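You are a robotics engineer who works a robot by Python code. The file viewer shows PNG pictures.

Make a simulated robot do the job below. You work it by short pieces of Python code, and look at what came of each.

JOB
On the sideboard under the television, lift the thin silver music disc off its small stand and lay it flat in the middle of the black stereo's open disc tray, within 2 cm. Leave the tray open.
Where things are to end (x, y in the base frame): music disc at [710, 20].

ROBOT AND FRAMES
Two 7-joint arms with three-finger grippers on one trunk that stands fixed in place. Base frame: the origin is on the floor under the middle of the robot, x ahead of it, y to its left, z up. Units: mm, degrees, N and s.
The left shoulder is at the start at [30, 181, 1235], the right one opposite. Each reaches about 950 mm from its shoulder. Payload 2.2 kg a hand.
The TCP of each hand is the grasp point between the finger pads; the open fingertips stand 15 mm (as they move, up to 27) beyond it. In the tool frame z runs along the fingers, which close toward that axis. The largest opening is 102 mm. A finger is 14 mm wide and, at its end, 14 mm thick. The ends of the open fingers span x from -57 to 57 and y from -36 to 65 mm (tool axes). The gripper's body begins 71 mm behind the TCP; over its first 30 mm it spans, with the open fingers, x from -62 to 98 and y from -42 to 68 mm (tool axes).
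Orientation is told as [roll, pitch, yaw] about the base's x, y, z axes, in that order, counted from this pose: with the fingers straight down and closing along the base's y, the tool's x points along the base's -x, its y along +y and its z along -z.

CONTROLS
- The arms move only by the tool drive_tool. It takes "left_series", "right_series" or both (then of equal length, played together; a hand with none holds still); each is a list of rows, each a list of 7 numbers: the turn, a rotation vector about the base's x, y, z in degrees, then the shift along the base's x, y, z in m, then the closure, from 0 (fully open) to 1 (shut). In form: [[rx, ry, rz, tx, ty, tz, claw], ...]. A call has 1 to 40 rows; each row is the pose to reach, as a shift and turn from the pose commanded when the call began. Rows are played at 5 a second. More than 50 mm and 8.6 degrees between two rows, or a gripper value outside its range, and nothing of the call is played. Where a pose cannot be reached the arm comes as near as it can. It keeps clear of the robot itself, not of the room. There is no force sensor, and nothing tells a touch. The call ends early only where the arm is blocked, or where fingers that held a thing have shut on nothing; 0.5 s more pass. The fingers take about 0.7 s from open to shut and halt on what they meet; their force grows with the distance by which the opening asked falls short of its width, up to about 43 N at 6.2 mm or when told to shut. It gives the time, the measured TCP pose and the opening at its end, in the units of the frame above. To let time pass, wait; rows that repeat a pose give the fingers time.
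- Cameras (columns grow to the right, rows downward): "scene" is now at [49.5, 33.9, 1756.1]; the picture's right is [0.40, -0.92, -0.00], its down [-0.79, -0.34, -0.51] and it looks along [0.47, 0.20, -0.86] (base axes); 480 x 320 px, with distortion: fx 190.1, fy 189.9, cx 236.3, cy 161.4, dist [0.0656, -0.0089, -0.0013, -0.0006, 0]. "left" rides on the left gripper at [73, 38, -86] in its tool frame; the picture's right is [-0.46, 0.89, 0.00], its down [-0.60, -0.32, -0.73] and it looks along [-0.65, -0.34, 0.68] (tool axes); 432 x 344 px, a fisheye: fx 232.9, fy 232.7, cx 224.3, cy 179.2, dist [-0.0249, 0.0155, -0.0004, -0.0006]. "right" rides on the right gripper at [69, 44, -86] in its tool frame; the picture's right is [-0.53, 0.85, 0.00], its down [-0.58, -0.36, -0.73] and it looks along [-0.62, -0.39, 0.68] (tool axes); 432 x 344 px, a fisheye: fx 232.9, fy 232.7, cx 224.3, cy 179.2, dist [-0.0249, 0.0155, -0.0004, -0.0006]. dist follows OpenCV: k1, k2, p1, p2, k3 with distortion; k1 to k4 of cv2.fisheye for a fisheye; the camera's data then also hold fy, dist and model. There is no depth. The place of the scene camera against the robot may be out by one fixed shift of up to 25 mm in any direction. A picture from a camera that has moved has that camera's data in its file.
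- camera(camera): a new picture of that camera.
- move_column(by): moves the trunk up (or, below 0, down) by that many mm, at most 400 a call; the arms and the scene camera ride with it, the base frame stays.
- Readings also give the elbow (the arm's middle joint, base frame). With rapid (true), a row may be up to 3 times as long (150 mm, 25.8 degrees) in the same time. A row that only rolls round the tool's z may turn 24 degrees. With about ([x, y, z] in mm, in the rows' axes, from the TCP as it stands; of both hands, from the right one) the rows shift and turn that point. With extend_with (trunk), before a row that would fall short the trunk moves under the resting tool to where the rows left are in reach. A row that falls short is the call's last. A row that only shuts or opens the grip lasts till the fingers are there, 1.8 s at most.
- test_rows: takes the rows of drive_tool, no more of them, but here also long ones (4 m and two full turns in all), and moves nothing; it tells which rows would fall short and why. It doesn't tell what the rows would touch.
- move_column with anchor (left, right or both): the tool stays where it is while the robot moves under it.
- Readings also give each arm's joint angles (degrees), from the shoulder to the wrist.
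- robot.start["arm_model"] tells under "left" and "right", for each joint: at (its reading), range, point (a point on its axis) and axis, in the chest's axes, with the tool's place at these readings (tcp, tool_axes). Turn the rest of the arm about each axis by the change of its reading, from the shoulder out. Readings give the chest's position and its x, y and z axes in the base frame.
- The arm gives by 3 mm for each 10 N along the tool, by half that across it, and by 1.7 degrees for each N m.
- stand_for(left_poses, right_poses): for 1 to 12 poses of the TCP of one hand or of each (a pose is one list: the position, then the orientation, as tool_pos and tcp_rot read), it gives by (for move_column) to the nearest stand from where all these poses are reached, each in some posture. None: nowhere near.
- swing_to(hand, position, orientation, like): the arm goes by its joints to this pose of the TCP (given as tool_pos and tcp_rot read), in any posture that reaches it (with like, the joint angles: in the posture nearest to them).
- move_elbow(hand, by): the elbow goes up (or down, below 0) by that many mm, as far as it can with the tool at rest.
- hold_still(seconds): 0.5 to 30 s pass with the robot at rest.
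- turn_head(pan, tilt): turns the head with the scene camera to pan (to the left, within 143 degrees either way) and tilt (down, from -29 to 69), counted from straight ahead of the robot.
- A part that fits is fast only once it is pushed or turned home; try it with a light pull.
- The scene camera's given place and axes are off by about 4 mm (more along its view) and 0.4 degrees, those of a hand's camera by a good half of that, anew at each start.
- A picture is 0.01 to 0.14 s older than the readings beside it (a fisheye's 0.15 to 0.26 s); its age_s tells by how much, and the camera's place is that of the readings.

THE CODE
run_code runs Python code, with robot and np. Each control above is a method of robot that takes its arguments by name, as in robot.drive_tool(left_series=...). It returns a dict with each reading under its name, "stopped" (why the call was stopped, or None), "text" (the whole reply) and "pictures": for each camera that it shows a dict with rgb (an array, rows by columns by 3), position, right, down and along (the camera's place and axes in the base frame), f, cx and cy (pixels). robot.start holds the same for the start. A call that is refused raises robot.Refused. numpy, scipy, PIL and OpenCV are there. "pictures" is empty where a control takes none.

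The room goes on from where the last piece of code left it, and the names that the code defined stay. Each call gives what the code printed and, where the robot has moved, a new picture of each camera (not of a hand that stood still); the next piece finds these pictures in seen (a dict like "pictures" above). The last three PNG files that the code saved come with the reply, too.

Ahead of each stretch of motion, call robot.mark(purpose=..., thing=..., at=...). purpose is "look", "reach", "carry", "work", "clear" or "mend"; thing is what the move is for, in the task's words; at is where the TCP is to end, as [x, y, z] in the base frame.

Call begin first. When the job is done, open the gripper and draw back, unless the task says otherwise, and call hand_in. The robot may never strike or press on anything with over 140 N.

Request:
begin()

```text
The code runs in /workdir/runs/start0.
time: 0.0
left_tool_pos: [444.2, 374.9, 1098.8]
left_tcp_rot: [-0.1, 0.1, 0.0]
left_finger_gap: 99.9
left_joint angles: [19.8, 12.4, 8.6, 108.0, -26.1, 47.0, -2.5]
left_elbow: [160.5, 346.0, 1543.1]
right_tool_pos: [534.2, -62.7, 1125.0]
right_tcp_rot: [0.0, 0.1, 0.0]
right_finger_gap: 99.7
right_joint angles: [-16.9, 25.9, 18.5, 87.5, -23.2, 56.4, 31.2]
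right_elbow: [257.0, -209.2, 1517.7]
trunk travel left (down, up): [-319.0, 221.0]
chest position: [3.2, 1.7, 1233.4]
chest axes: [[1.0, 0.0, -0.003], [0.0, 1.0, -0.001], [0.003, 0.001, 1.0]]
head pan, tilt: [23.4, 59.2]
at 0 s; pictures: scene, right, left
```

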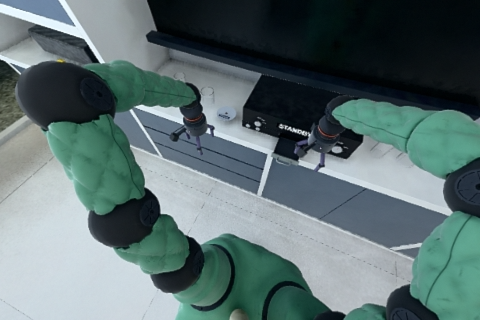

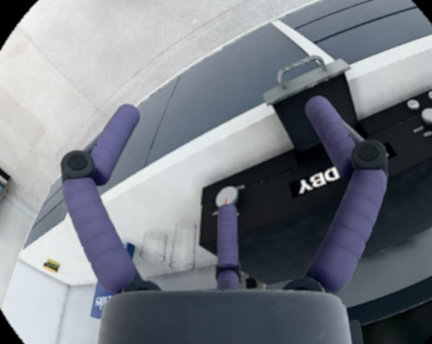

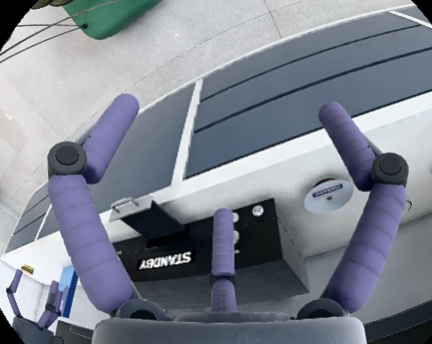

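```python
import cv2, json
from PIL import Image
S=robot.start
print(S.keys())
for k,v in S.items():
    if k not in('pictures','text'): print(k, v)
for c,p in S['pictures'].items():
    print(c,{k:v for k,v in p.items() if k!='rgb'})
def up(p,name,box=None,s=4):
    im=Image.fromarray(p['rgb'])
    if box: im=im.crop(box)
    im=im.resize((im.width*s,im.height*s),Image.BICUBIC); im.save(name)
up(S['pictures']['scene'],'a.png',(160,50,400,210),5)
up(S['pictures']['left'],'b.png',None,3)
up(S['pictures']['right'],'c.png',None,3)
```

```text
dict_keys(['stopped', 'text', 'time', 'left_tool_pos', 'left_tcp_rot', 'left_finger_gap', 'left_joint angles', 'left_elbow', 'right_tool_pos', 'right_tcp_rot', 'right_finger_gap', 'right_joint angles', 'right_elbow', 'trunk travel left (down, up)', 'chest position', 'chest axes', 'head pan, tilt', 'pictures', 'arm_model'])
stopped None
time 0.0
left_tool_pos [444.2, 374.9, 1098.8]
left_tcp_rot [-0.1, 0.1, 0.0]
left_finger_gap 99.9
left_joint angles [19.8, 12.4, 8.6, 108.0, -26.1, 47.0, -2.5]
left_elbow [160.5, 346.0, 1543.1]
right_tool_pos [534.2, -62.7, 1125.0]
right_tcp_rot [0.0, 0.1, 0.0]
right_finger_gap 99.7
right_joint angles [-16.9, 25.9, 18.5, 87.5, -23.2, 56.4, 31.2]
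right_elbow [257.0, -209.2, 1517.7]
trunk travel left (down, up) [-319.0, 221.0]
chest position [3.2, 1.7, 1233.4]
chest axes [[1.0, 0.0, -0.003], [0.0, 1.0, -0.001], [0.003, 0.001, 1.0]]
head pan, tilt [23.4, 59.2]
arm_model {'left': {'at': [19.83, 12.44, 8.55, 107.96, -26.13, 46.96, -2.52], 'range': [[-129.0, 129.0], [-84.0, 118.0], [-26.0, 95.0], [2.0, 147.0], [-164.0, 164.0], [-115.0, 115.0], [-172.0, 172.0]], 'point': [[26.8, 122.7, -155.8], [26.3, 180.0, 1.6], [63.8, 255.4, 168.8], [159.9, 343.2, 308.6], [263.4, 364.5, 258.6], [435.8, 372.2, 99.1], [436.1, 372.3, 29.1]], 'axis': [[-0.0028, 0.342, 0.9397], [-0.3382, 0.884, -0.3227], [-0.3382, 0.884, -0.3227], [-0.3382, 0.884, -0.3227], [-0.7335, -0.0328, 0.6789], [-0.044, 0.999, 0.0008], [-0.005, -0.001, 1.0]], 'slides': [False, False, False, False, False, False, False], 'tcp': [436.9, 372.5, -129.4], 'tool_axes': [[-1.0, 0.0, -0.005], [0.0, 1.0, 0.001], [0.005, 0.001, -1.0]]}, 'right': {'at': [-16.86, 25.85, 18.5, 87.48, -23.21, 56.36, 31.18], 'range': [[-129.0, 129.0], [-84.0, 118.0], [-26.0, 95.0], [2.0, 147.0], [-164.0, 164.0], [-115.0, 115.0], [-172.0, 172.0]], 'point': [[26.8, -124.9, -156.0], [26.3, -182.5, 1.2], [104.0, -218.2, 167.8], [254.9, -212.0, 284.8], [358.1, -167.1, 253.1], [526.1, -65.5, 123.9], [526.4, -65.4, 53.9]], 'axis': [[0.0028, 0.3438, -0.939], [-0.291, 0.8987, 0.3282], [-0.291, 0.8987, 0.3282], [-0.291, 0.8987, 0.3282], [0.7147, 0.4322, -0.5499], [-0.518, 0.8554, -0.001], [0.0047, 0.0017, -1.0]], 'slides': [False, False, False, False, False, False, False], 'tcp': [527.1, -65.1, -104.6], 'tool_axes': [[-1.0, -0.0003, -0.0047], [-0.0003, 1.0, 0.0017], [0.0047, 0.0017, -1.0]]}}
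scene {'position': array([  49.5,   33.9, 1756.1]), 'right': array([ 3.966e-01, -9.180e-01, -3.000e-04]), 'down': array([-0.7904, -0.3414, -0.5087]), 'along': array([ 0.4669,  0.2019, -0.861 ]), 'f': 190.1, 'cx': 236.3, 'cy': 161.4, 'fy': 189.9, 'dist': array([ 0.0656, -0.0089, -0.0013, -0.0006,  0.    ]), 'model': 'radial', 'age_s': 0.098}
right {'position': array([ 464.1,  -18.9, 1209.9]), 'right': array([ 0.5342,  0.8454, -0.0013]), 'down': array([ 0.5773, -0.3637,  0.7311]), 'along': array([ 0.6175, -0.3914, -0.6822]), 'f': 232.9, 'cx': 224.3, 'cy': 179.2, 'fy': 232.7, 'dist': array([-0.0249,  0.0155, -0.0004, -0.0006]), 'model': 'fisheye', 'age_s': 0.177}
left {'position': array([ 369.7,  412.3, 1184.7]), 'right': array([ 0.4649,  0.8854, -0.0009]), 'down': array([ 0.6052, -0.317 ,  0.7302]), 'along': array([ 0.6462, -0.34  , -0.6832]), 'f': 232.9, 'cx': 224.3, 'cy': 179.2, 'fy': 232.7, 'dist': array([-0.0249,  0.0155, -0.0004, -0.0006]), 'model': 'fisheye', 'age_s': 0.205}
at 0 s; pictures: a.png, b.png, c.png
```

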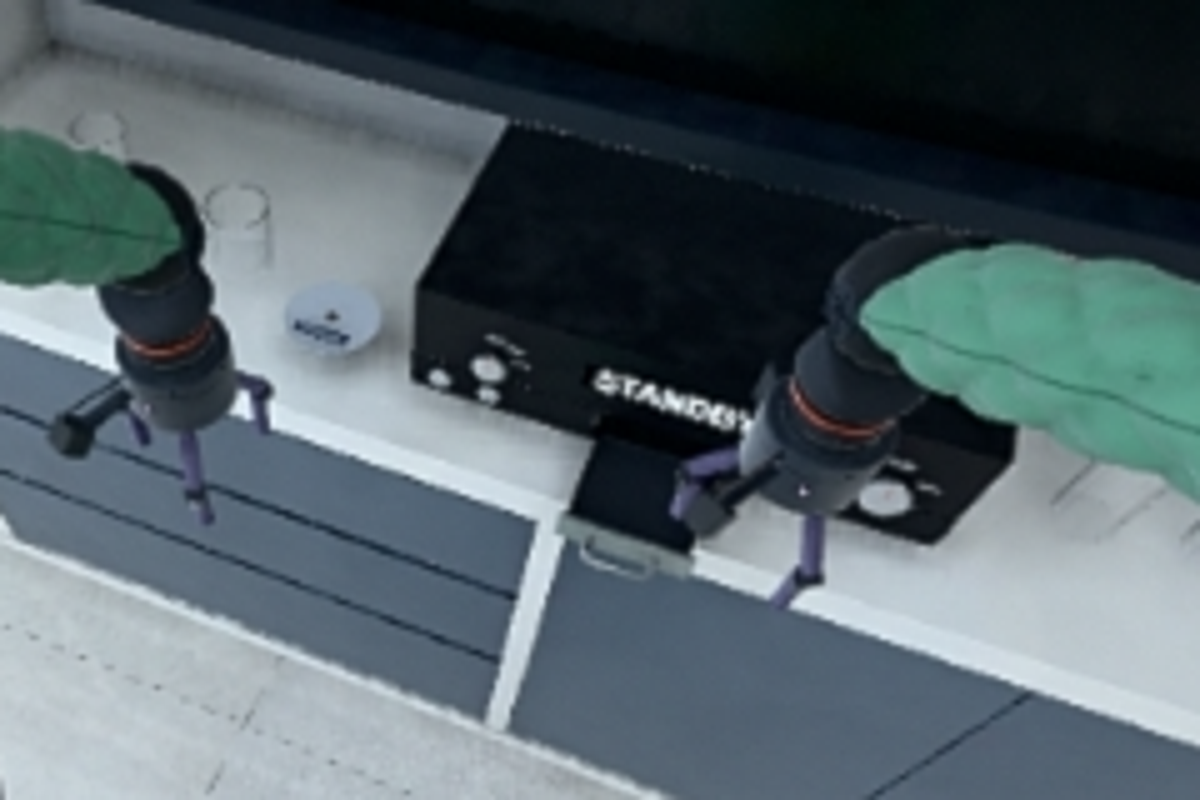

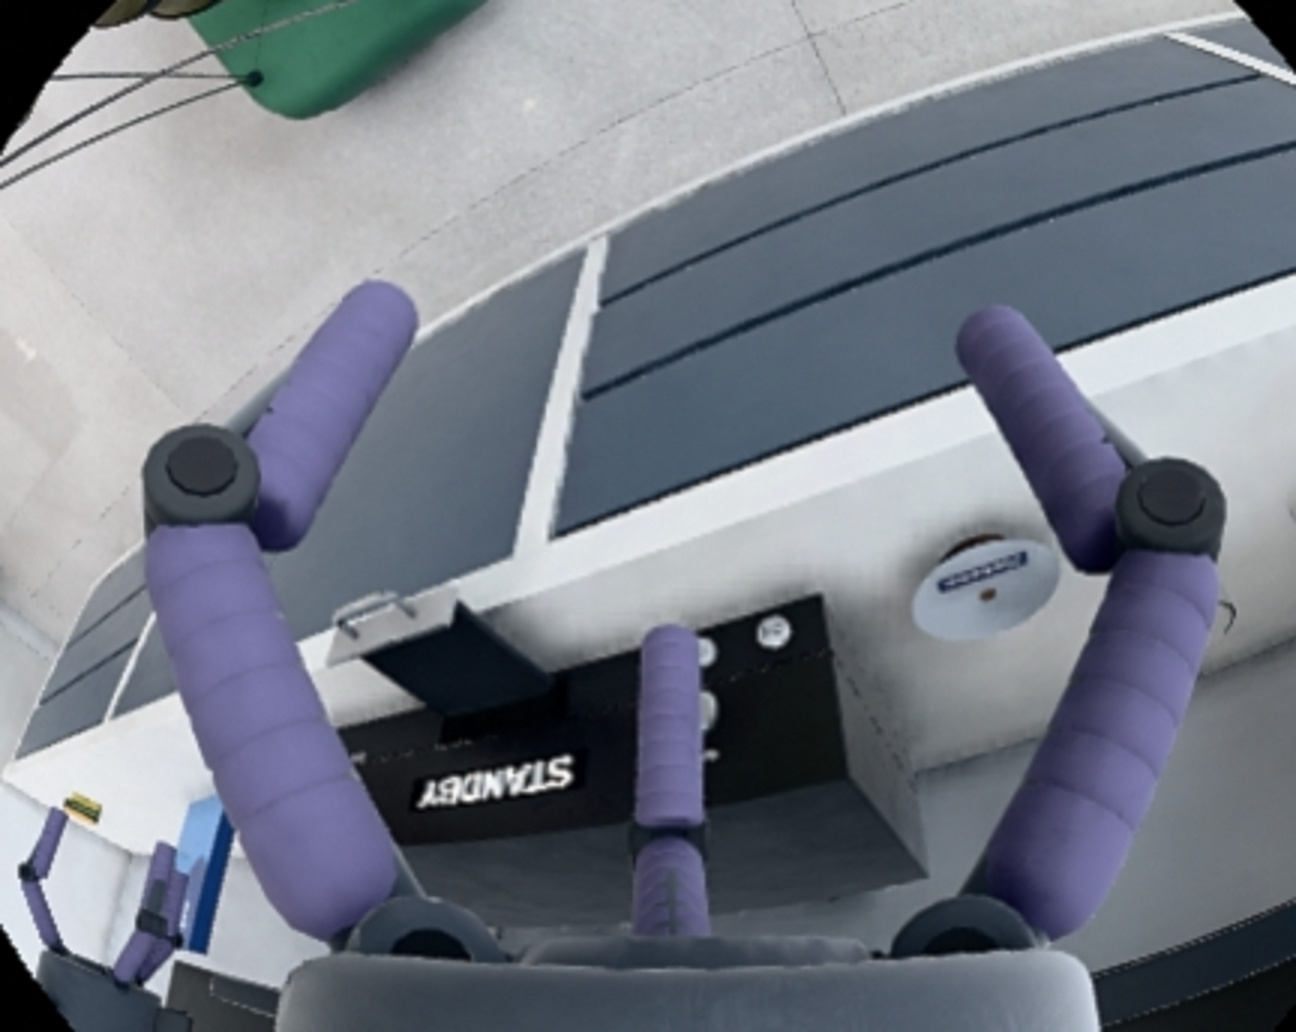

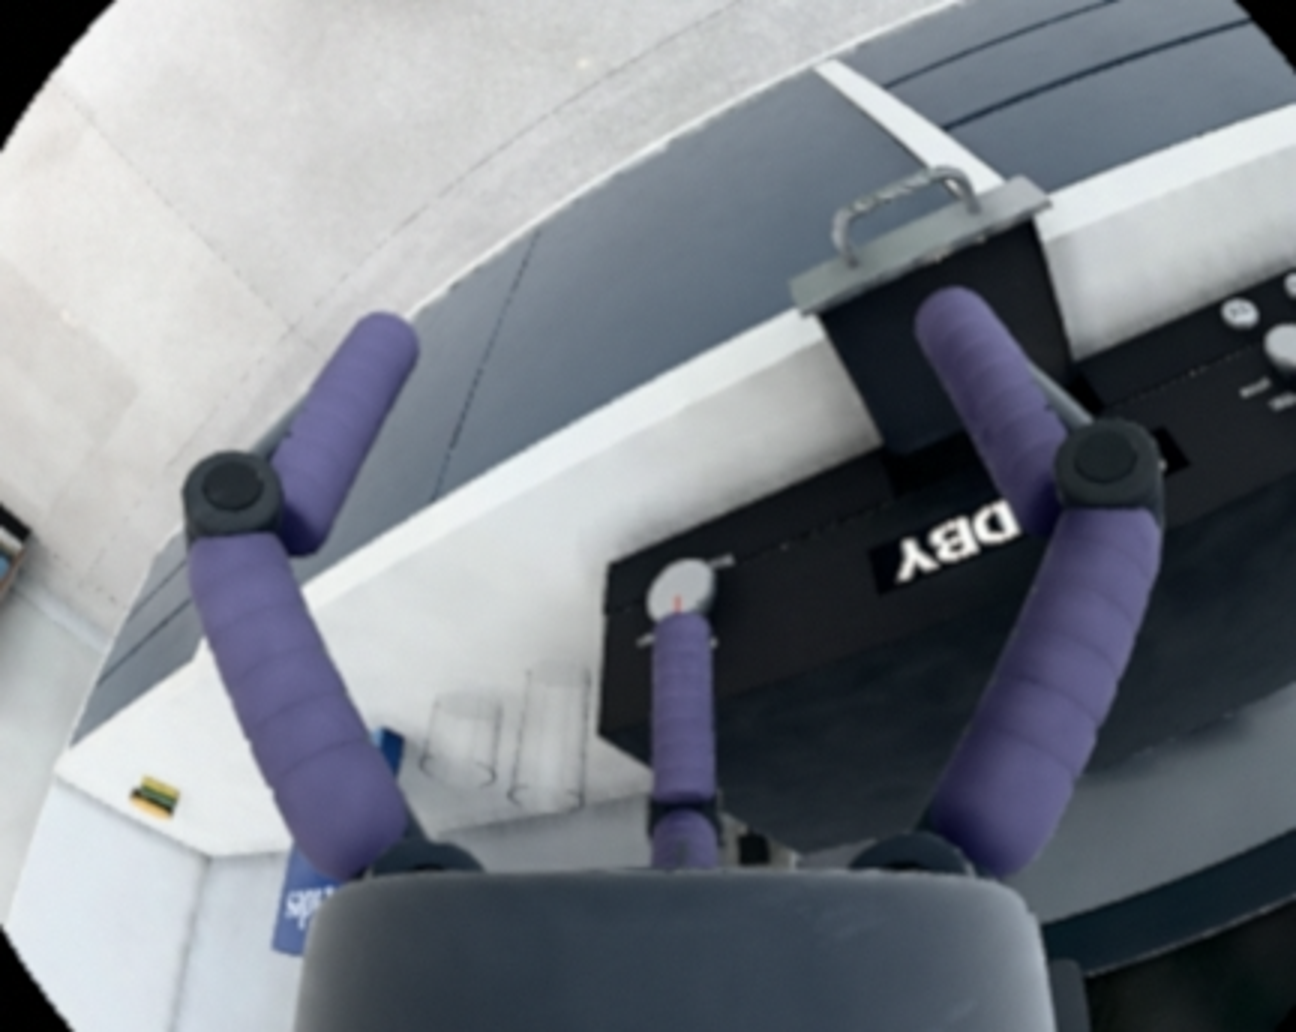

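```python
def ray(p,uv):
    K=np.array([[p['f'],0,p['cx']],[0,p['fy'],p['cy']],[0,0,1.]])
    pt=np.array(uv,float).reshape(-1,1,2)
    if p['model']=='fisheye': n=cv2.fisheye.undistortPoints(pt,K,np.array(p['dist'],float).reshape(4,1))
    else: n=cv2.undistortPoints(pt,K,np.array(p['dist'],float))
    n=n.reshape(-1,2)
    d=n[:,:1]*p['right']+n[:,1:]*p['down']+p['along']
    d/=np.linalg.norm(d,axis=1,keepdims=True)
    return d[0] if np.ndim(uv)==1 else d
def proj(p,X):
    X=np.array(X,float); one=X.ndim==1
    X=X.reshape(-1,3)-p['position']
    c=np.stack([X@p['right'],X@p['down'],X@p['along']],1)
    K=np.array([[p['f'],0,p['cx']],[0,p['fy'],p['cy']],[0,0,1.]])
    if p['model']=='fisheye':
        r=np.hypot(c[:,0],c[:,1]); th=np.arctan2(r,c[:,2]); k=p['dist']
        td=th*(1+k[0]*th**2+k[1]*th**4+k[2]*th**6+k[3]*th**8)
        uv=np.stack([p['f']*td*c[:,0]/r+p['cx'],p['fy']*td*c[:,1]/r+p['cy']],1)
    else:
        uv=cv2.projectPoints(c.reshape(-1,1,3),np.zeros(3),np.zeros(3),K,np.array(p['dist'],float))[0].reshape(-1,2)
    return uv[0] if one else uv
def tri(obs):
    A=np.zeros((3,3));b=np.zeros(3)
    for p,uv in obs:
        d=ray(p,uv);M=np.eye(3)-np.outer(d,d);A+=M;b+=M@p['position']
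    X=np.linalg.solve(A,b)
    return X.round(1),[round(float(np.linalg.norm(np.cross(X-p['position'],ray(p,uv)))),1) for p,uv in obs]
def onz(p,uv,z):
    d=ray(p,uv); t=(z-p['position'][2])/d[...,2]
    return p['position']+d*np.asarray(t)[...,None]
P0=S['pictures'];sc,L,R=P0['scene'],P0['left'],P0['right']
def grid(p,name,box,s=10,gamma=1.0,step=5):
    from PIL import ImageDraw
    a=(255*(p['rgb']/255.)**gamma).astype(np.uint8)
    im=Image.fromarray(a).crop(box); im=im.resize((im.width*s,im.height*s),Image.BICUBIC)
    d=ImageDraw.Draw(im)
    for u in range((box[0]//step+1)*step,box[2],step):
        x=(u-box[0]+.5)*s; d.line([x,0,x,8],fill='red'); d.text((x-8,10),str(u),fill='red')
    for v in range((box[1]//step+1)*step,box[3],step):
        y=(v-box[1]+.5)*s; d.line([0,y,8,y],fill='red'); d.text((10,y-5),str(v),fill='red')
    im.save(name); return im
grid(sc,'a.png',(195,80,315,180),10,0.6)
grid(L,'b.png',(260,160,380,250),10,0.9)
grid(L,'c.png',(95,180,215,270),10,0.5)
print(tri([(sc,(160+332/5-.5,50+316/5-.5)),(L,(988/3-.5,594/3-.5))]))
```

```text
(array([830.4, 443.2, 874. ]), [0.6, 0.6])
at 0 s; pictures: a.png, b.png, c.png
```

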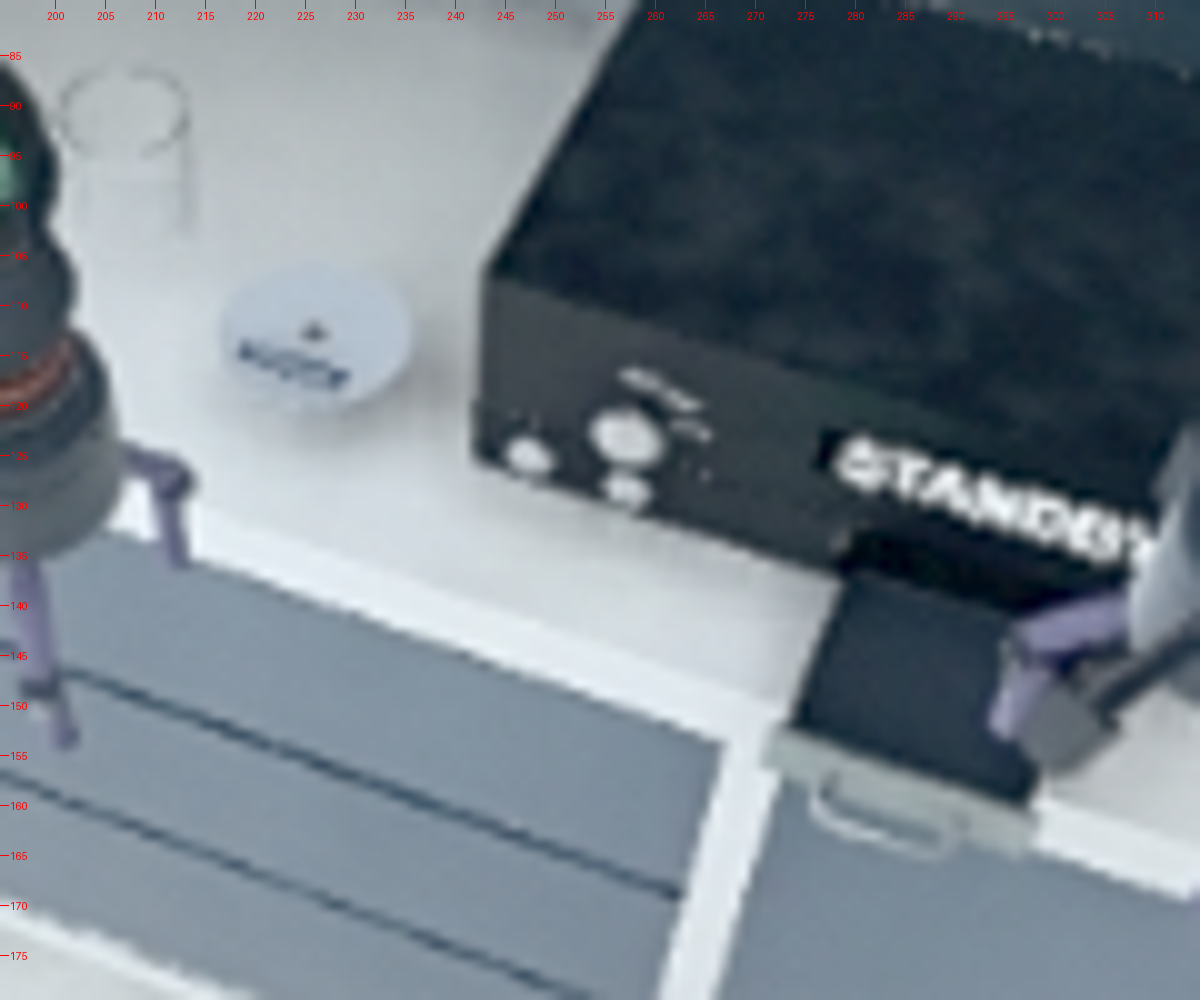

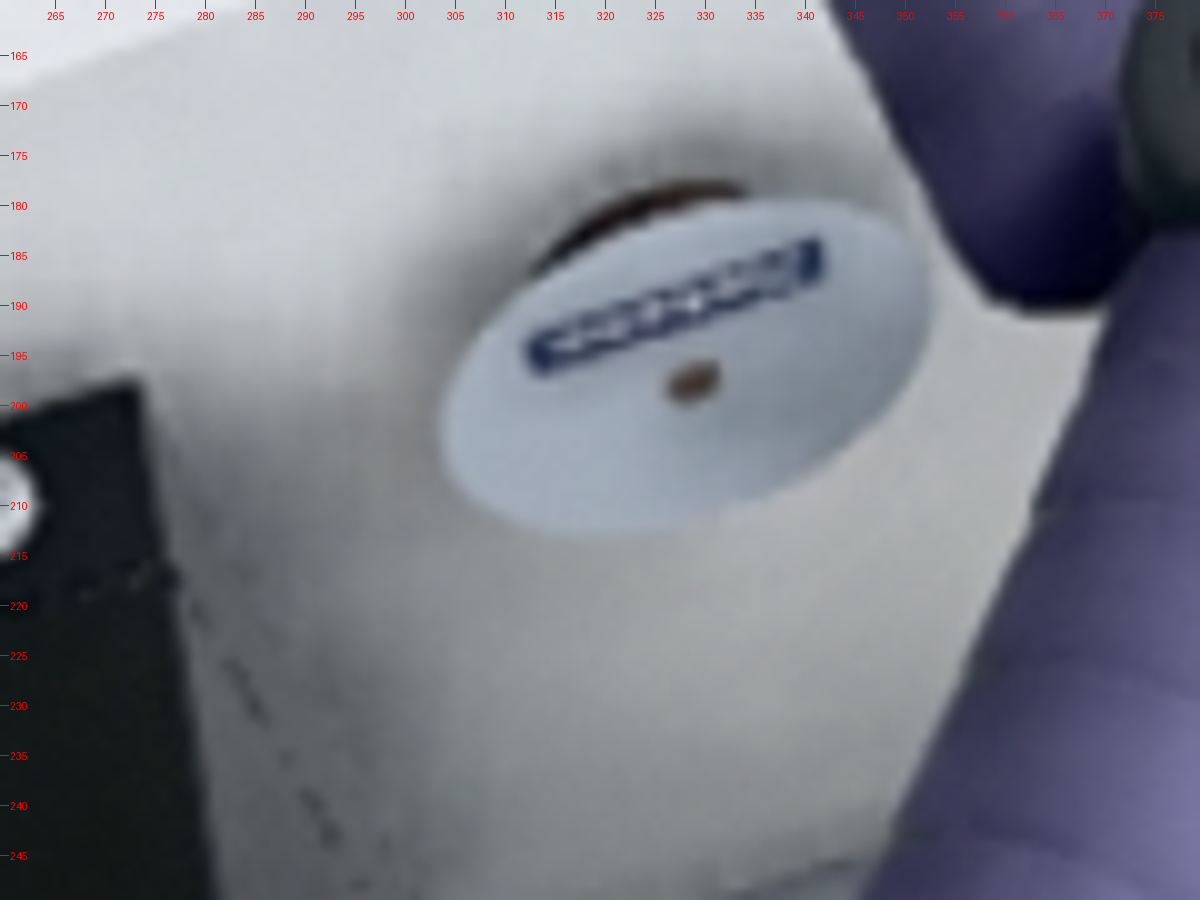

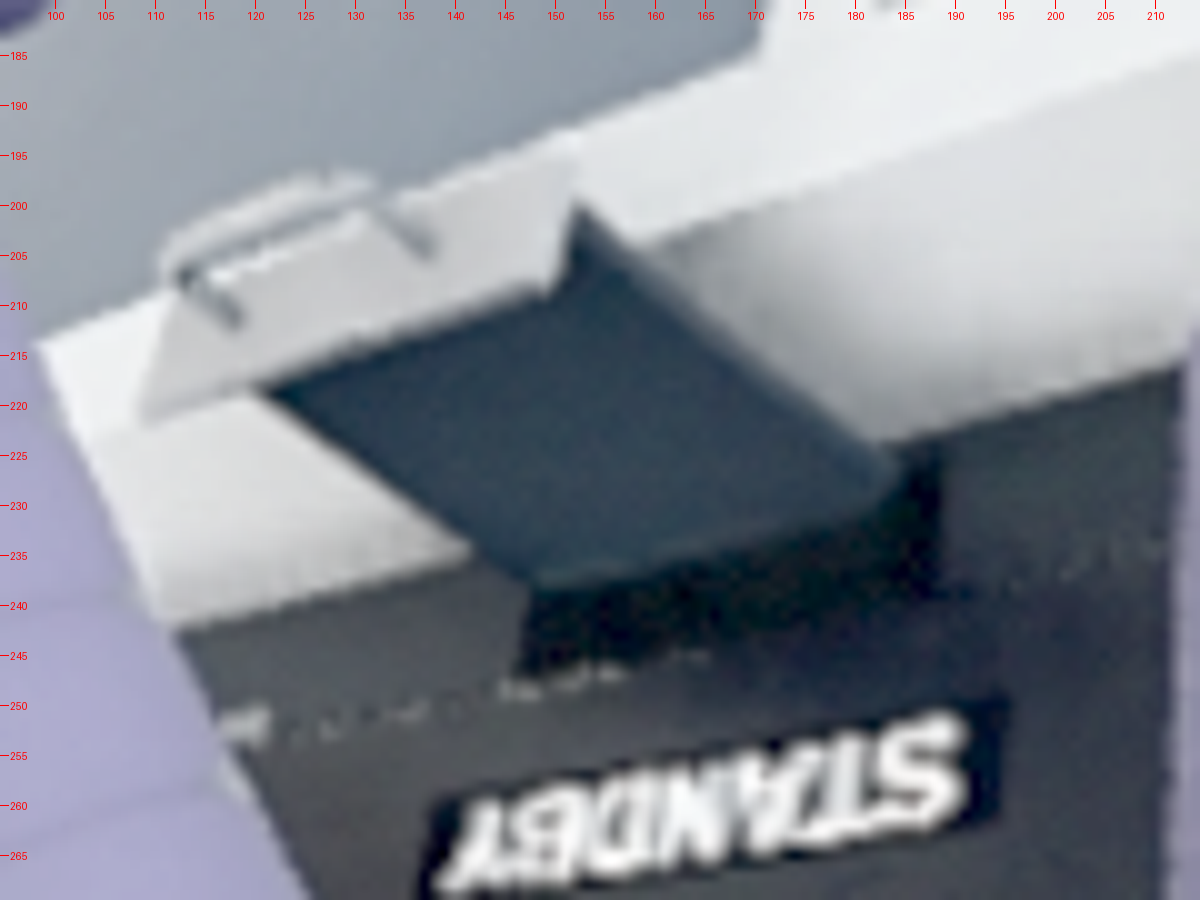

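```python
pts=[(303.3,202),(306,209),(319,213.2),(335,209.7),(347,201.5),(352.7,190),(349,182),(340,179.2),(325,181),(312,187.5)]
def circ(X):
    A=np.c_[2*X[:,:2],np.ones(len(X))];b=(X[:,:2]**2).sum(1);s=np.linalg.lstsq(A,b,rcond=None)[0]
    r=np.sqrt(s[2]+s[0]**2+s[1]**2);return s[:2].round(1),round(r,1),(np.hypot(*(X[:,:2]-s[:2]).T)-r).std().round(2)
for z in (850,874,900): print(z,circ(onz(L,pts,z)))
grid(R,'a.png',(250,45,380,175),8,0.5)
grid(R,'b.png',(332,60,432,160),10,0.6)
grid(L,'c.png',(200,180,330,310),8,0.6)
```

```text
850 (array([866.1, 445.1]), np.float64(67.8), np.float64(0.76))
874 (array([830.5, 442.7]), np.float64(63.0), np.float64(0.71))
900 (array([791.9, 440.2]), np.float64(57.7), np.float64(0.65))
at 0 s; pictures: a.png, b.png, c.png
```

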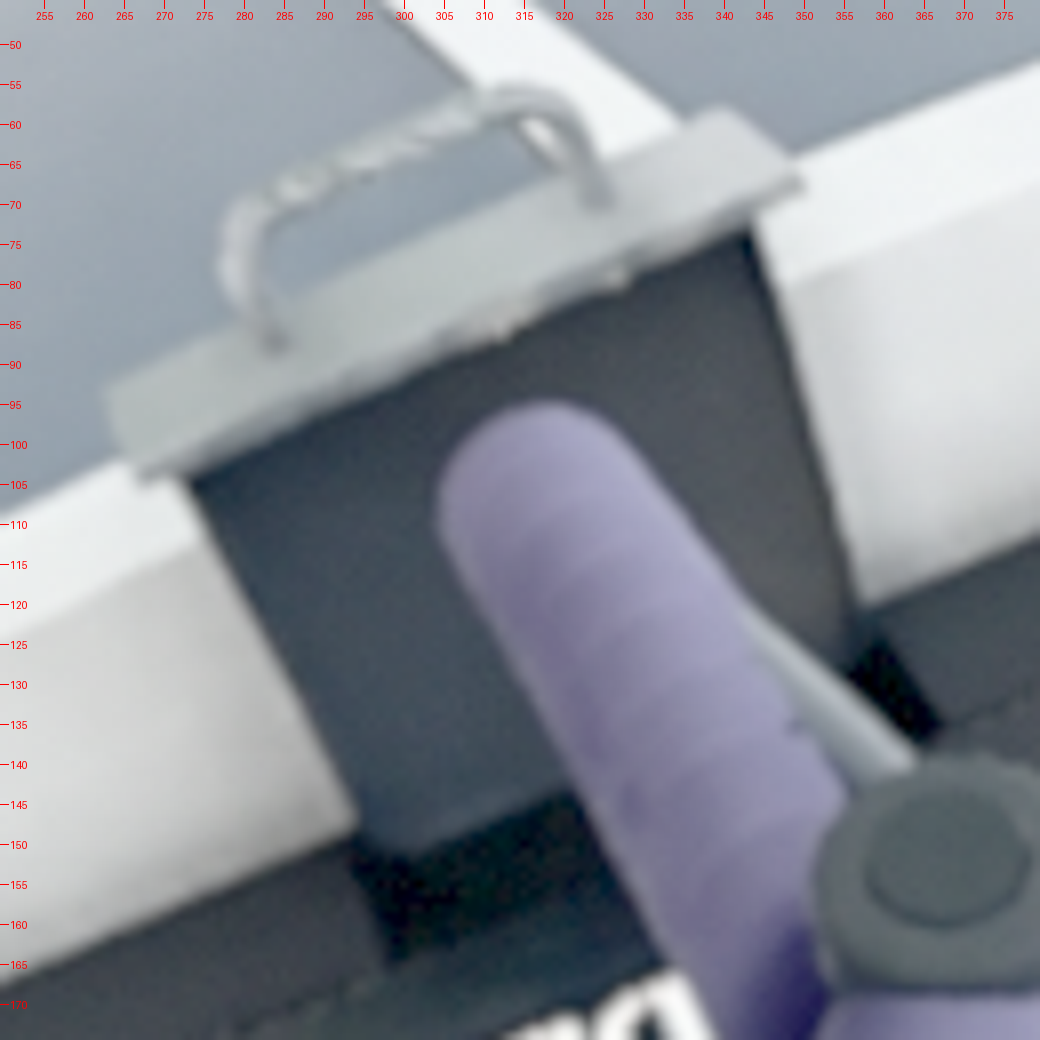

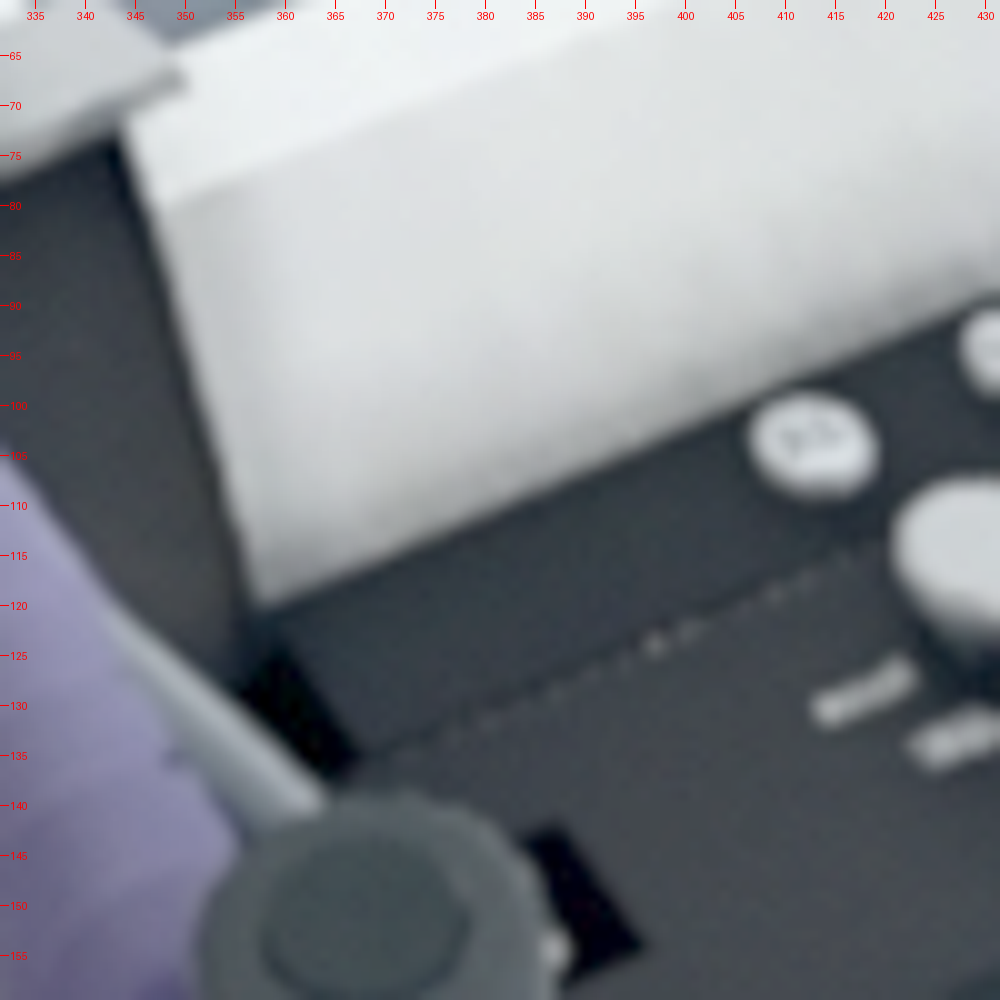

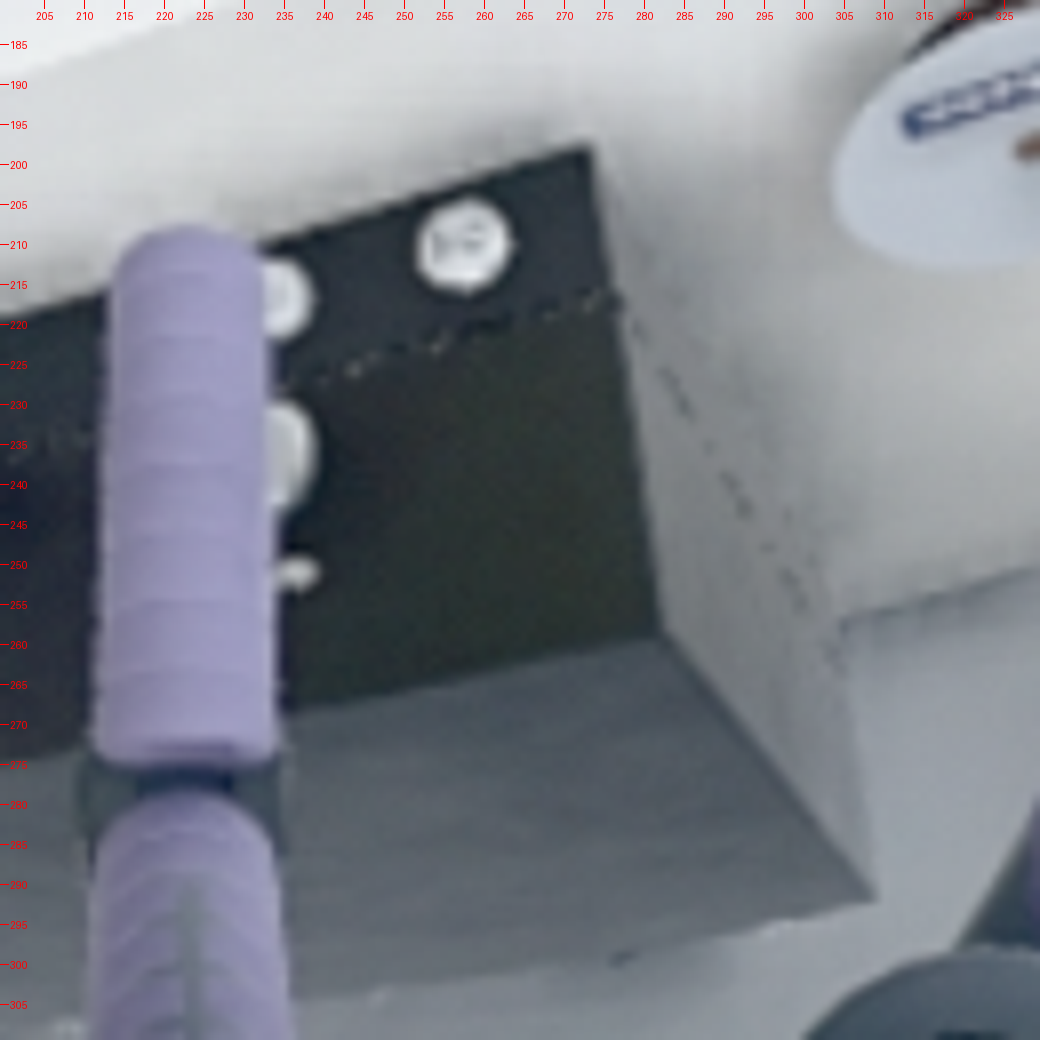

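```python
F={
'plate top +y':dict(L=(149,208.5),R=(349,66),s=(272,152.5)),
'plate top -y':dict(L=(108,221.5),R=(266,103),s=(297.8,161)),
'plate bot +y':dict(L=(151,195),R=(340,57.5),s=(270.5,156.5)),
'plate bot -y':dict(L=(111.5,209.5),R=(262,93)),
'handle +y':dict(L=(137,204.5),R=(324.5,69.3),s=(277.3,157.3)),
'handle -y':dict(L=(118,211.5),R=(284,87.5),s=(290.5,161.8)),
'slot top +y':dict(L=(188.5,239),R=(367.5,135.5),s=(279,132)),
'slot top -y':dict(L=(146,248),R=(298,165)),
'tray back -y':dict(L=(147.5,238.5),R=(296,152)),
'tray back +y':dict(L=(184.5,228.5),R=(358,125),s=(279,137)),
'disp bot +y':dict(L=(195.5,249),R=(387.3,141)),
'disp top +y':dict(L=(194.3,261.5),R=(396,154.5),s=(277,122)),
'stereo bot +y':dict(L=(273.5,197.2),s=(241.6,125.3)),
'stereo top +y':dict(L=(282.2,258.5),s=(243,106.5)),
'stereo backtop +y':dict(L=(309.3,292),s=(261.5,74)),
'button1':dict(L=(257.3,210),s=(247.3,125)),
'button2':dict(L=(233.5,216.5),R=(413,104),s=(257.2,128.7)),
'stereo bot -y':dict(R=(202.5,187.5),s=(346,158.5)),
'stereo top -y':dict(R=(199,244),s=(362.5,141)),
'disc':dict(L=(328.7,197.8),s=(225.9,112.6)),
}
C=dict(L=L,R=R,s=sc)
for k,o in F.items():
    s=k.ljust(18)+str(tri([(C[c],uv) for c,uv in o.items()]))
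    if len(o)==3: 
        X=tri([(C[c],o[c]) for c in 'LR']); s+=' LR '+str(X)+' scene resid '+str((proj(sc,X[0])-o['s']).round(1))
    print(s)
```

```text
plate top +y      (array([638.6,  84.8, 902.9]), [3.8, 4.3, 4.2]) LR (array([637.5,  87.9, 904.1]), [3.1, 3.1]) scene resid [-1.3 -0.4]
plate top -y      (array([635.6, -55.5, 906. ]), [0.3, 3.0, 3.1]) LR (array([633.6, -53.3, 906.7]), [1.0, 1.0]) scene resid [-1.   0.4]
plate bot +y      (array([635. ,  85.7, 868.8]), [3.0, 3.1, 3.9]) LR (array([634.5,  88.3, 870.3]), [2.0, 2.0]) scene resid [-1.  -0.6]
plate bot -y      (array([633.7, -54.9, 869.5]), [0.4, 0.4])
handle +y         (array([633.1,  49.2, 886.2]), [1.5, 2.6, 3.4]) LR (array([632.6,  51.6, 887.7]), [0.5, 0.5]) scene resid [-0.9 -0.6]
handle -y         (array([634.3, -22.3, 884.3]), [1.1, 3.4, 3.8]) LR (array([633. , -18.9, 886.7]), [0.4, 0.4]) scene resid [-1.3 -0.6]
slot top +y       (array([785.7,  89.5, 904.3]), [2.6, 3.3, 2.2]) LR (array([784.3,  91. , 904.9]), [2.7, 2.7]) scene resid [-0.7  0. ]
slot top -y       (array([780.7, -56.3, 907. ]), [1.6, 1.6])
tray back -y      (array([774.6, -51.3, 879.2]), [2.0, 2.0])
tray back +y      (array([774.7,  81.5, 877.5]), [2.3, 2.7, 3.2]) LR (array([773.6,  83.7, 878.8]), [1.6, 1.6]) scene resid [-0.9 -0.3]
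disp bot +y       (array([781.5, 116.9, 939.4]), [3.0, 3.0])
disp top +y       (array([785.2, 114.8, 972.6]), [0.9, 4.2, 3.5]) LR (array([782.2, 116. , 972.6]), [2.2, 2.2]) scene resid [-0.8  0.8]
stereo bot +y     (array([792.6, 319.3, 851.2]), [0.1, 0.1])
stereo top +y     (array([ 795.4,  316.7, 1004.1]), [1.3, 1.3])
stereo backtop +y (array([1090.3,  319.2, 1012.7]), [6.4, 6.4])
button1           (array([784.2, 279.3, 879.7]), [0.5, 0.5])
button2           (array([781.9, 218.1, 877.8]), [1.9, 2.6, 2.9]) LR (array([780.7, 219.7, 878.3]), [1.6, 1.6]) scene resid [-0.8 -0. ]
stereo bot -y     (array([ 821.3, -310.9,  815. ]), [2.4, 2.4])
stereo top -y     (array([ 823.4, -310.2,  977.6]), [2.0, 2.0])
disc              (array([829.8, 442.8, 875.3]), [0.3, 0.3])
at 0 s; pictures: none, as the robot has not moved
```

```python
from scipy.spatial.transform import Rotation as Rot
R0=np.diag([-1.,1,-1])
def Rm(rpy): return Rot.from_euler('xyz',rpy,degrees=True).as_matrix()@R0
def rpy(M): return Rot.from_matrix(M@R0.T).as_euler('xyz',degrees=True)
def totool(p,pos,rot):
    M=Rm(rot);q=dict(p)
    q['position']=M.T@(p['position']-np.array(pos))
    for k in('right','down','along'): q[k]=M.T@p[k]
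    return q
Lt=totool(L,S['left_tool_pos'],S['left_tcp_rot']);Rt=totool(R,S['right_tool_pos'],S['right_tcp_rot'])
print({k:Lt[k].round(3) for k in('position','right','down','along')})
def onfinger(p,uv,az):
    e=np.array([np.cos(np.radians(az)),np.sin(np.radians(az)),0]);n=np.array([-e[1],e[0],0])
    d=ray(p,uv);t=-(p['position']@n)/(d@n);X=p['position']+t*d
    return round(X@e,1),round(X[2],1),round(t,1)
for nm,p,az,pts in [('L left',Lt,-30,dict(tip=(378,320),end=(398,284),dbase=(280,505),kn=(203,485),pb=(335,880),base=(430,960))),
  ('L right',Lt,90,dict(tip=(995,342),end=(980,308),dbase=(1095,535),kn=(1168,512),pb=(1050,885),base=(965,955))),
  ('R left',Rt,-30,dict(tip=(382,348),dbase=(295,515),kn=(237,505),pb=(350,825))),
  ('R right',Rt,90,dict(tip=(953,324),dbase=(1045,495),kn=(1107,478),pb=(992,820)))]:
    print(nm,{k:onfinger(p,(u/3-.5,v/3-.5),az) for k,(u,v) in pts.items()})
for z in (850,858,865):
    print(z,'edge',onz(L,[(160,203.5),(213,185.5),(260,167.5),(280,160.5),(1100/3,398/3)],z).round(0).tolist(), onz(R,[(347.5,80.5),(385,63),(275,112)],z).round(0).tolist())
    print('  stereo foot',onz(L,[(273.5,197.2),(213,215.5),(112,243)],z).round(0).tolist(),onz(R,[(358,120),(427,90),(293,148.5),(202.5,187.5)],z).round(0).tolist())
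    print('  stand',onz(L,[(312.5,186.5),(317,182),(323,178.7),(330,177.3),(334.5,178.5)],z).round(0).tolist())
grid(L,'a.png',(0,255,80,344),10,0.8)
grid(sc,'b.png',(155,60,245,165),10,0.8)
grid(L,'c.png',(352,140,432,240),10,1.3)
```

```text
{'position': array([ 74.65 ,  37.25 , -85.835]), 'right': array([-0.465,  0.885, -0.001]), 'down': array([-0.604, -0.318, -0.731]), 'along': array([-0.647, -0.339,  0.683])}
L left {'tip': (np.float64(60.1), np.float64(12.0), np.float64(120.9)), 'end': (np.float64(60.8), np.float64(24.8), np.float64(131.5)), 'dbase': (np.float64(58.7), np.float64(-31.5), np.float64(89.2)), 'kn': (np.float64(69.0), np.float64(-33.3), np.float64(90.1)), 'pb': (np.float64(40.0), np.float64(-72.1), np.float64(71.2)), 'base': (np.float64(29.6), np.float64(-77.7), np.float64(71.9))}
L right {'tip': (np.float64(60.4), np.float64(12.1), np.float64(125.3)), 'end': (np.float64(61.8), np.float64(23.5), np.float64(134.6)), 'dbase': (np.float64(58.7), np.float64(-32.8), np.float64(94.1)), 'kn': (np.float64(69.6), np.float64(-33.5), np.float64(96.7)), 'pb': (np.float64(40.4), np.float64(-72.8), np.float64(75.8)), 'base': (np.float64(30.7), np.float64(-77.9), np.float64(75.4))}
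R left {'tip': (np.float64(56.4), np.float64(11.9), np.float64(122.5)), 'dbase': (np.float64(55.9), np.float64(-27.7), np.float64(94.2)), 'kn': (np.float64(63.8), np.float64(-29.4), np.float64(95.0)), 'pb': (np.float64(38.1), np.float64(-64.3), np.float64(75.9))}
R right {'tip': (np.float64(54.8), np.float64(14.5), np.float64(122.1)), 'dbase': (np.float64(54.4), np.float64(-27.2), np.float64(91.4)), 'kn': (np.float64(62.8), np.float64(-28.6), np.float64(91.9)), 'pb': (np.float64(36.8), np.float64(-64.2), np.float64(73.5))}
850 edge [[690.0, 65.0, 850.0], [693.0, 215.0, 850.0], [689.0, 325.0, 850.0], [689.0, 369.0, 850.0], [698.0, 558.0, 850.0]] [[690.0, 94.0, 850.0], [686.0, 180.0, 850.0], [689.0, -54.0, 850.0]]
  stereo foot [[794.0, 319.0, 850.0], [793.0, 157.0, 850.0], [795.0, -260.0, 850.0]] [[786.0, 94.0, 850.0], [784.0, 283.0, 850.0], [787.0, -57.0, 850.0], [787.0, -284.0, 850.0]]
  stand [[802.0, 414.0, 850.0], [792.0, 427.0, 850.0], [788.0, 443.0, 850.0], [791.0, 459.0, 850.0], [801.0, 469.0, 850.0]]
858 edge [[683.0, 74.0, 858.0], [685.0, 219.0, 858.0], [681.0, 328.0, 858.0], [682.0, 370.0, 858.0], [690.0, 554.0, 858.0]] [[685.0, 92.0, 858.0], [681.0, 176.0, 858.0], [684.0, -53.0, 858.0]]
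  stereo foot [[784.0, 321.0, 858.0], [783.0, 163.0, 858.0], [784.0, -244.0, 858.0]] [[778.0, 92.0, 858.0], [777.0, 276.0, 858.0], [780.0, -56.0, 858.0], [780.0, -278.0, 858.0]]
  stand [[792.0, 414.0, 858.0], [782.0, 427.0, 858.0], [778.0, 442.0, 858.0], [781.0, 458.0, 858.0], [790.0, 468.0, 858.0]]
865 edge [[676.0, 81.0, 865.0], [678.0, 224.0, 865.0], [675.0, 329.0, 865.0], [675.0, 370.0, 865.0], [683.0, 551.0, 865.0]] [[681.0, 89.0, 865.0], [676.0, 172.0, 865.0], [679.0, -52.0, 865.0]]
  stereo foot [[775.0, 323.0, 865.0], [774.0, 168.0, 865.0], [776.0, -230.0, 865.0]] [[772.0, 90.0, 865.0], [771.0, 270.0, 865.0], [773.0, -55.0, 865.0], [773.0, -273.0, 865.0]]
  stand [[783.0, 414.0, 865.0], [773.0, 426.0, 865.0], [769.0, 441.0, 865.0], [772.0, 457.0, 865.0], [781.0, 467.0, 865.0]]
at 0 s; pictures: a.png, b.png, c.png
```

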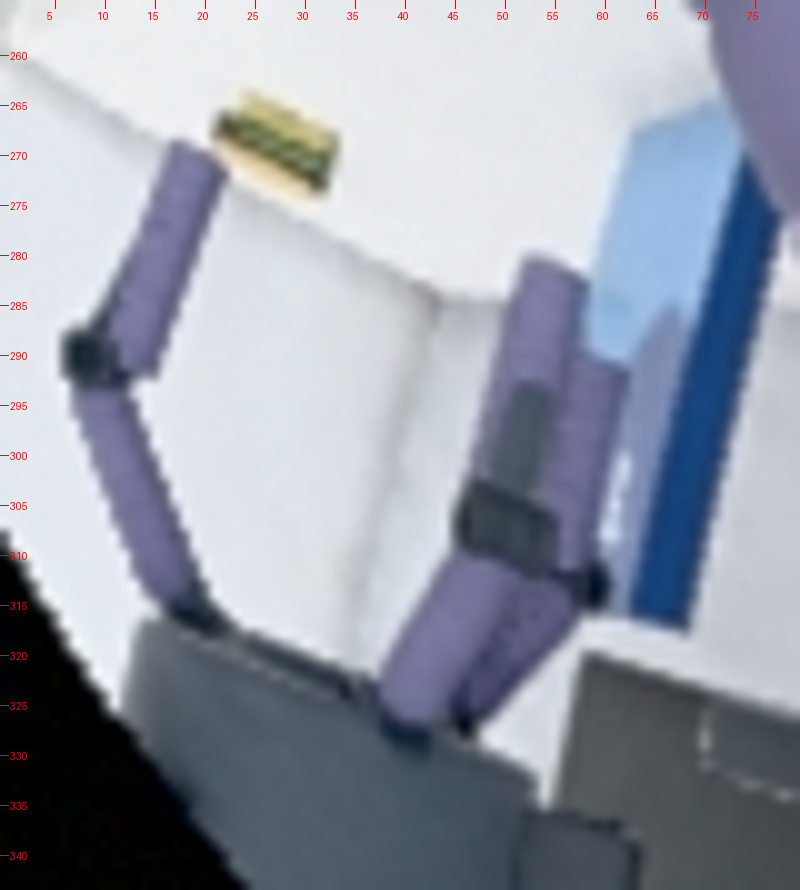

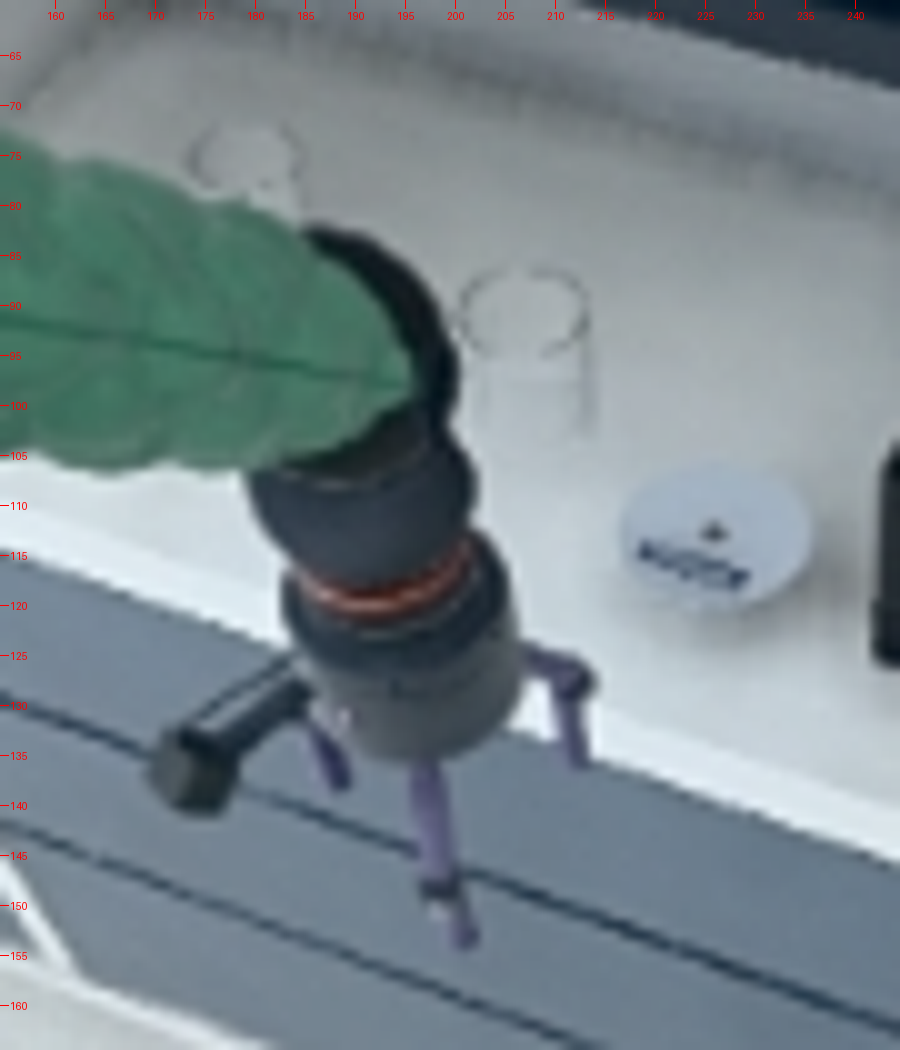

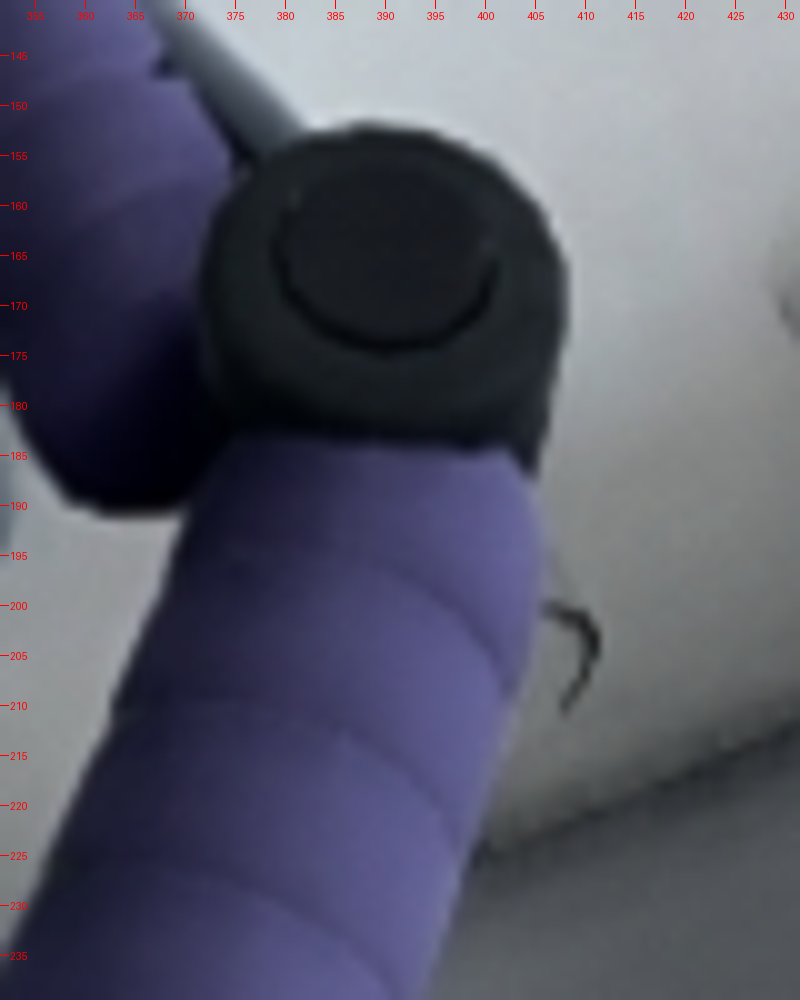

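```python
from scipy.optimize import least_squares
AM=S['arm_model']['left'];CP=np.array(S['chest position']);CA=np.array(S['chest axes']).T
def fk(q,cp=CP):
    Rr=np.eye(3);t=np.zeros(3);pts=[]
    for i in range(7):
        p=np.array(AM['point'][i]);a=np.array(AM['axis'][i]);a=a/np.linalg.norm(a)
        pts.append(CA@(Rr@p+t)+cp)
        Q=Rot.from_rotvec(a*np.radians(q[i]-AM['at'][i])).as_matrix()
        t=t+Rr@(p-Q@p);Rr=Rr@Q
    return CA@(Rr@np.array(AM['tcp'])+t)+cp, CA@Rr@np.array(AM['tool_axes']).T,pts
def ik(pos,M,q0,lim=False,cp=CP):
    def f(q):
        p,A,_=fk(q,cp);return np.r_[p-pos,300*Rot.from_matrix(A@M.T).as_rotvec(),0.01*(q-q0)]
    lo,hi=np.array(AM['range']).T.copy()
    if not lim: lo[4:]=-999;hi[4:]=999
    r=least_squares(f,np.clip(q0,lo+.1,hi-.1),bounds=(lo,hi));return r.x,np.linalg.norm(r.fun[:6])
def hand(yaw,pitch,az=-30,roll=0):
    y,p=np.radians([yaw,pitch]);z=np.array([np.cos(y)*np.cos(p),np.sin(y)*np.cos(p),-np.sin(p)])
    u=np.array([np.cos(y)*np.sin(p),np.sin(y)*np.sin(p),np.cos(p)]);w=np.cross(z,u)
    a=np.radians(az+roll)
    x=np.cos(a)*u-np.sin(a)*w; yy=np.sin(a)*u+np.cos(a)*w
    return np.c_[x,yy,z]
q0=np.array(S['left_joint angles']);print(fk(q0)[0])
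M0=Rm(S['left_tcp_rot']);p0=np.array(S['left_tool_pos'])
def follow(q,seq,n=10):
    for (pa,Ma),(pb,Mb) in zip(seq[:-1],seq[1:]):
        rv=Rot.from_matrix(Mb@Ma.T).as_rotvec()
        for s in np.linspace(0,1,n+1)[1:]:
            q,e=ik(np.array(pa)*(1-s)+np.array(pb)*s,Rot.from_rotvec(rv*s).as_matrix()@Ma,q)
            print(round(s,1),q.round(0),round(e,1))
        print('--',np.degrees(rv).round(0),[x.round(0) for x in fk(q)[2][3:6]])
    return q
seq=[(p0,M0),([640,442,900],hand(0,6)),([740,442,886],hand(0,2)),([700,88,895],hand(-84,12))]
follow(q0,seq)
print(robot.stand_for(left_poses=[list(map(float,p))+rpy(M).tolist() for p,M in seq[1:]])['text'])
```

```text
[ 439.25041148  373.53906672 1102.19048747]
0.1 [ 26.  17.   8. 103. -10.  44.  -8.] 0.0
0.2 [ 31.  21.   8.  99.   6.  43. -14.] 0.0
0.3 [ 36.  25.   9.  96.  23.  43. -20.] 0.0
0.4 [ 40.  29.  11.  93.  41.  43. -26.] 0.0
0.5 [ 43.  33.  14.  90.  58.  45. -31.] 0.0
0.6 [ 45.  37.  17.  88.  74.  48. -35.] 0.0
0.7 [ 47.  41.  19.  85.  90.  52. -38.] 0.0
0.8 [ 46.  46.  22.  83. 106.  57. -39.] 0.0
0.9 [ 45.  51.  23.  80. 121.  62. -37.] 0.0
1.0 [ 43.  56.  24.  76. 135.  67. -34.] 0.0
-- [-104.  -28.  116.] [array([ 285.,  435., 1247.]), array([ 343.,  456., 1148.]), array([413., 442., 924.])]
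0.1 [ 42.  57.  23.  74. 136.  66. -33.] 0.0
0.2 [ 41.  59.  23.  73. 136.  66. -32.] 0.0
0.3 [ 41.  60.  22.  71. 136.  65. -32.] 0.0
0.4 [ 40.  62.  21.  69. 136.  64. -31.] 0.0
0.5 [ 39.  64.  20.  67. 137.  64. -30.] 0.0
0.6 [ 39.  65.  19.  65. 137.  63. -30.] 0.0
0.7 [ 38.  67.  18.  63. 137.  62. -29.] 0.0
0.8 [ 38.  69.  17.  61. 137.  61. -28.] 0.0
0.9 [ 37.  71.  16.  58. 137.  61. -27.] 0.0
1.0 [ 37.  73.  15.  56. 137.  60. -26.] 0.0
-- [ 0. -4.  0.] [array([ 323.,  397., 1183.]), array([ 400.,  429., 1100.]), array([512., 442., 894.])]
0.1 [ 37.  72.  15.  58. 128.  60. -23.] 0.0
0.2 [ 36.  72.  14.  59. 119.  60. -19.] 0.0
0.3 [ 35.  72.  13.  59. 110.  61. -15.] 0.0
0.4 [ 34.  73.  12.  58. 101.  61. -11.] 0.0
0.5 [32. 75. 10. 57. 92. 62. -6.] 0.0
0.6 [30. 77.  8. 54. 84. 64. -1.] 0.0
0.7 [28. 80.  6. 51. 76. 67.  5.] 0.0
0.8 [25. 84.  3. 46. 69. 70. 10.] 0.0
0.9 [22. 90. -0. 39. 63. 75. 17.] 0.0
1.0 [ 19. 100.  -6.  27.  57.  83.  25.] 0.0
-- [  7.   8. -84.] [array([ 378.,  264., 1114.]), array([ 486.,  291., 1079.]), array([677., 310., 943.])]
by: -200.0
at 0 s; pictures: scene
```

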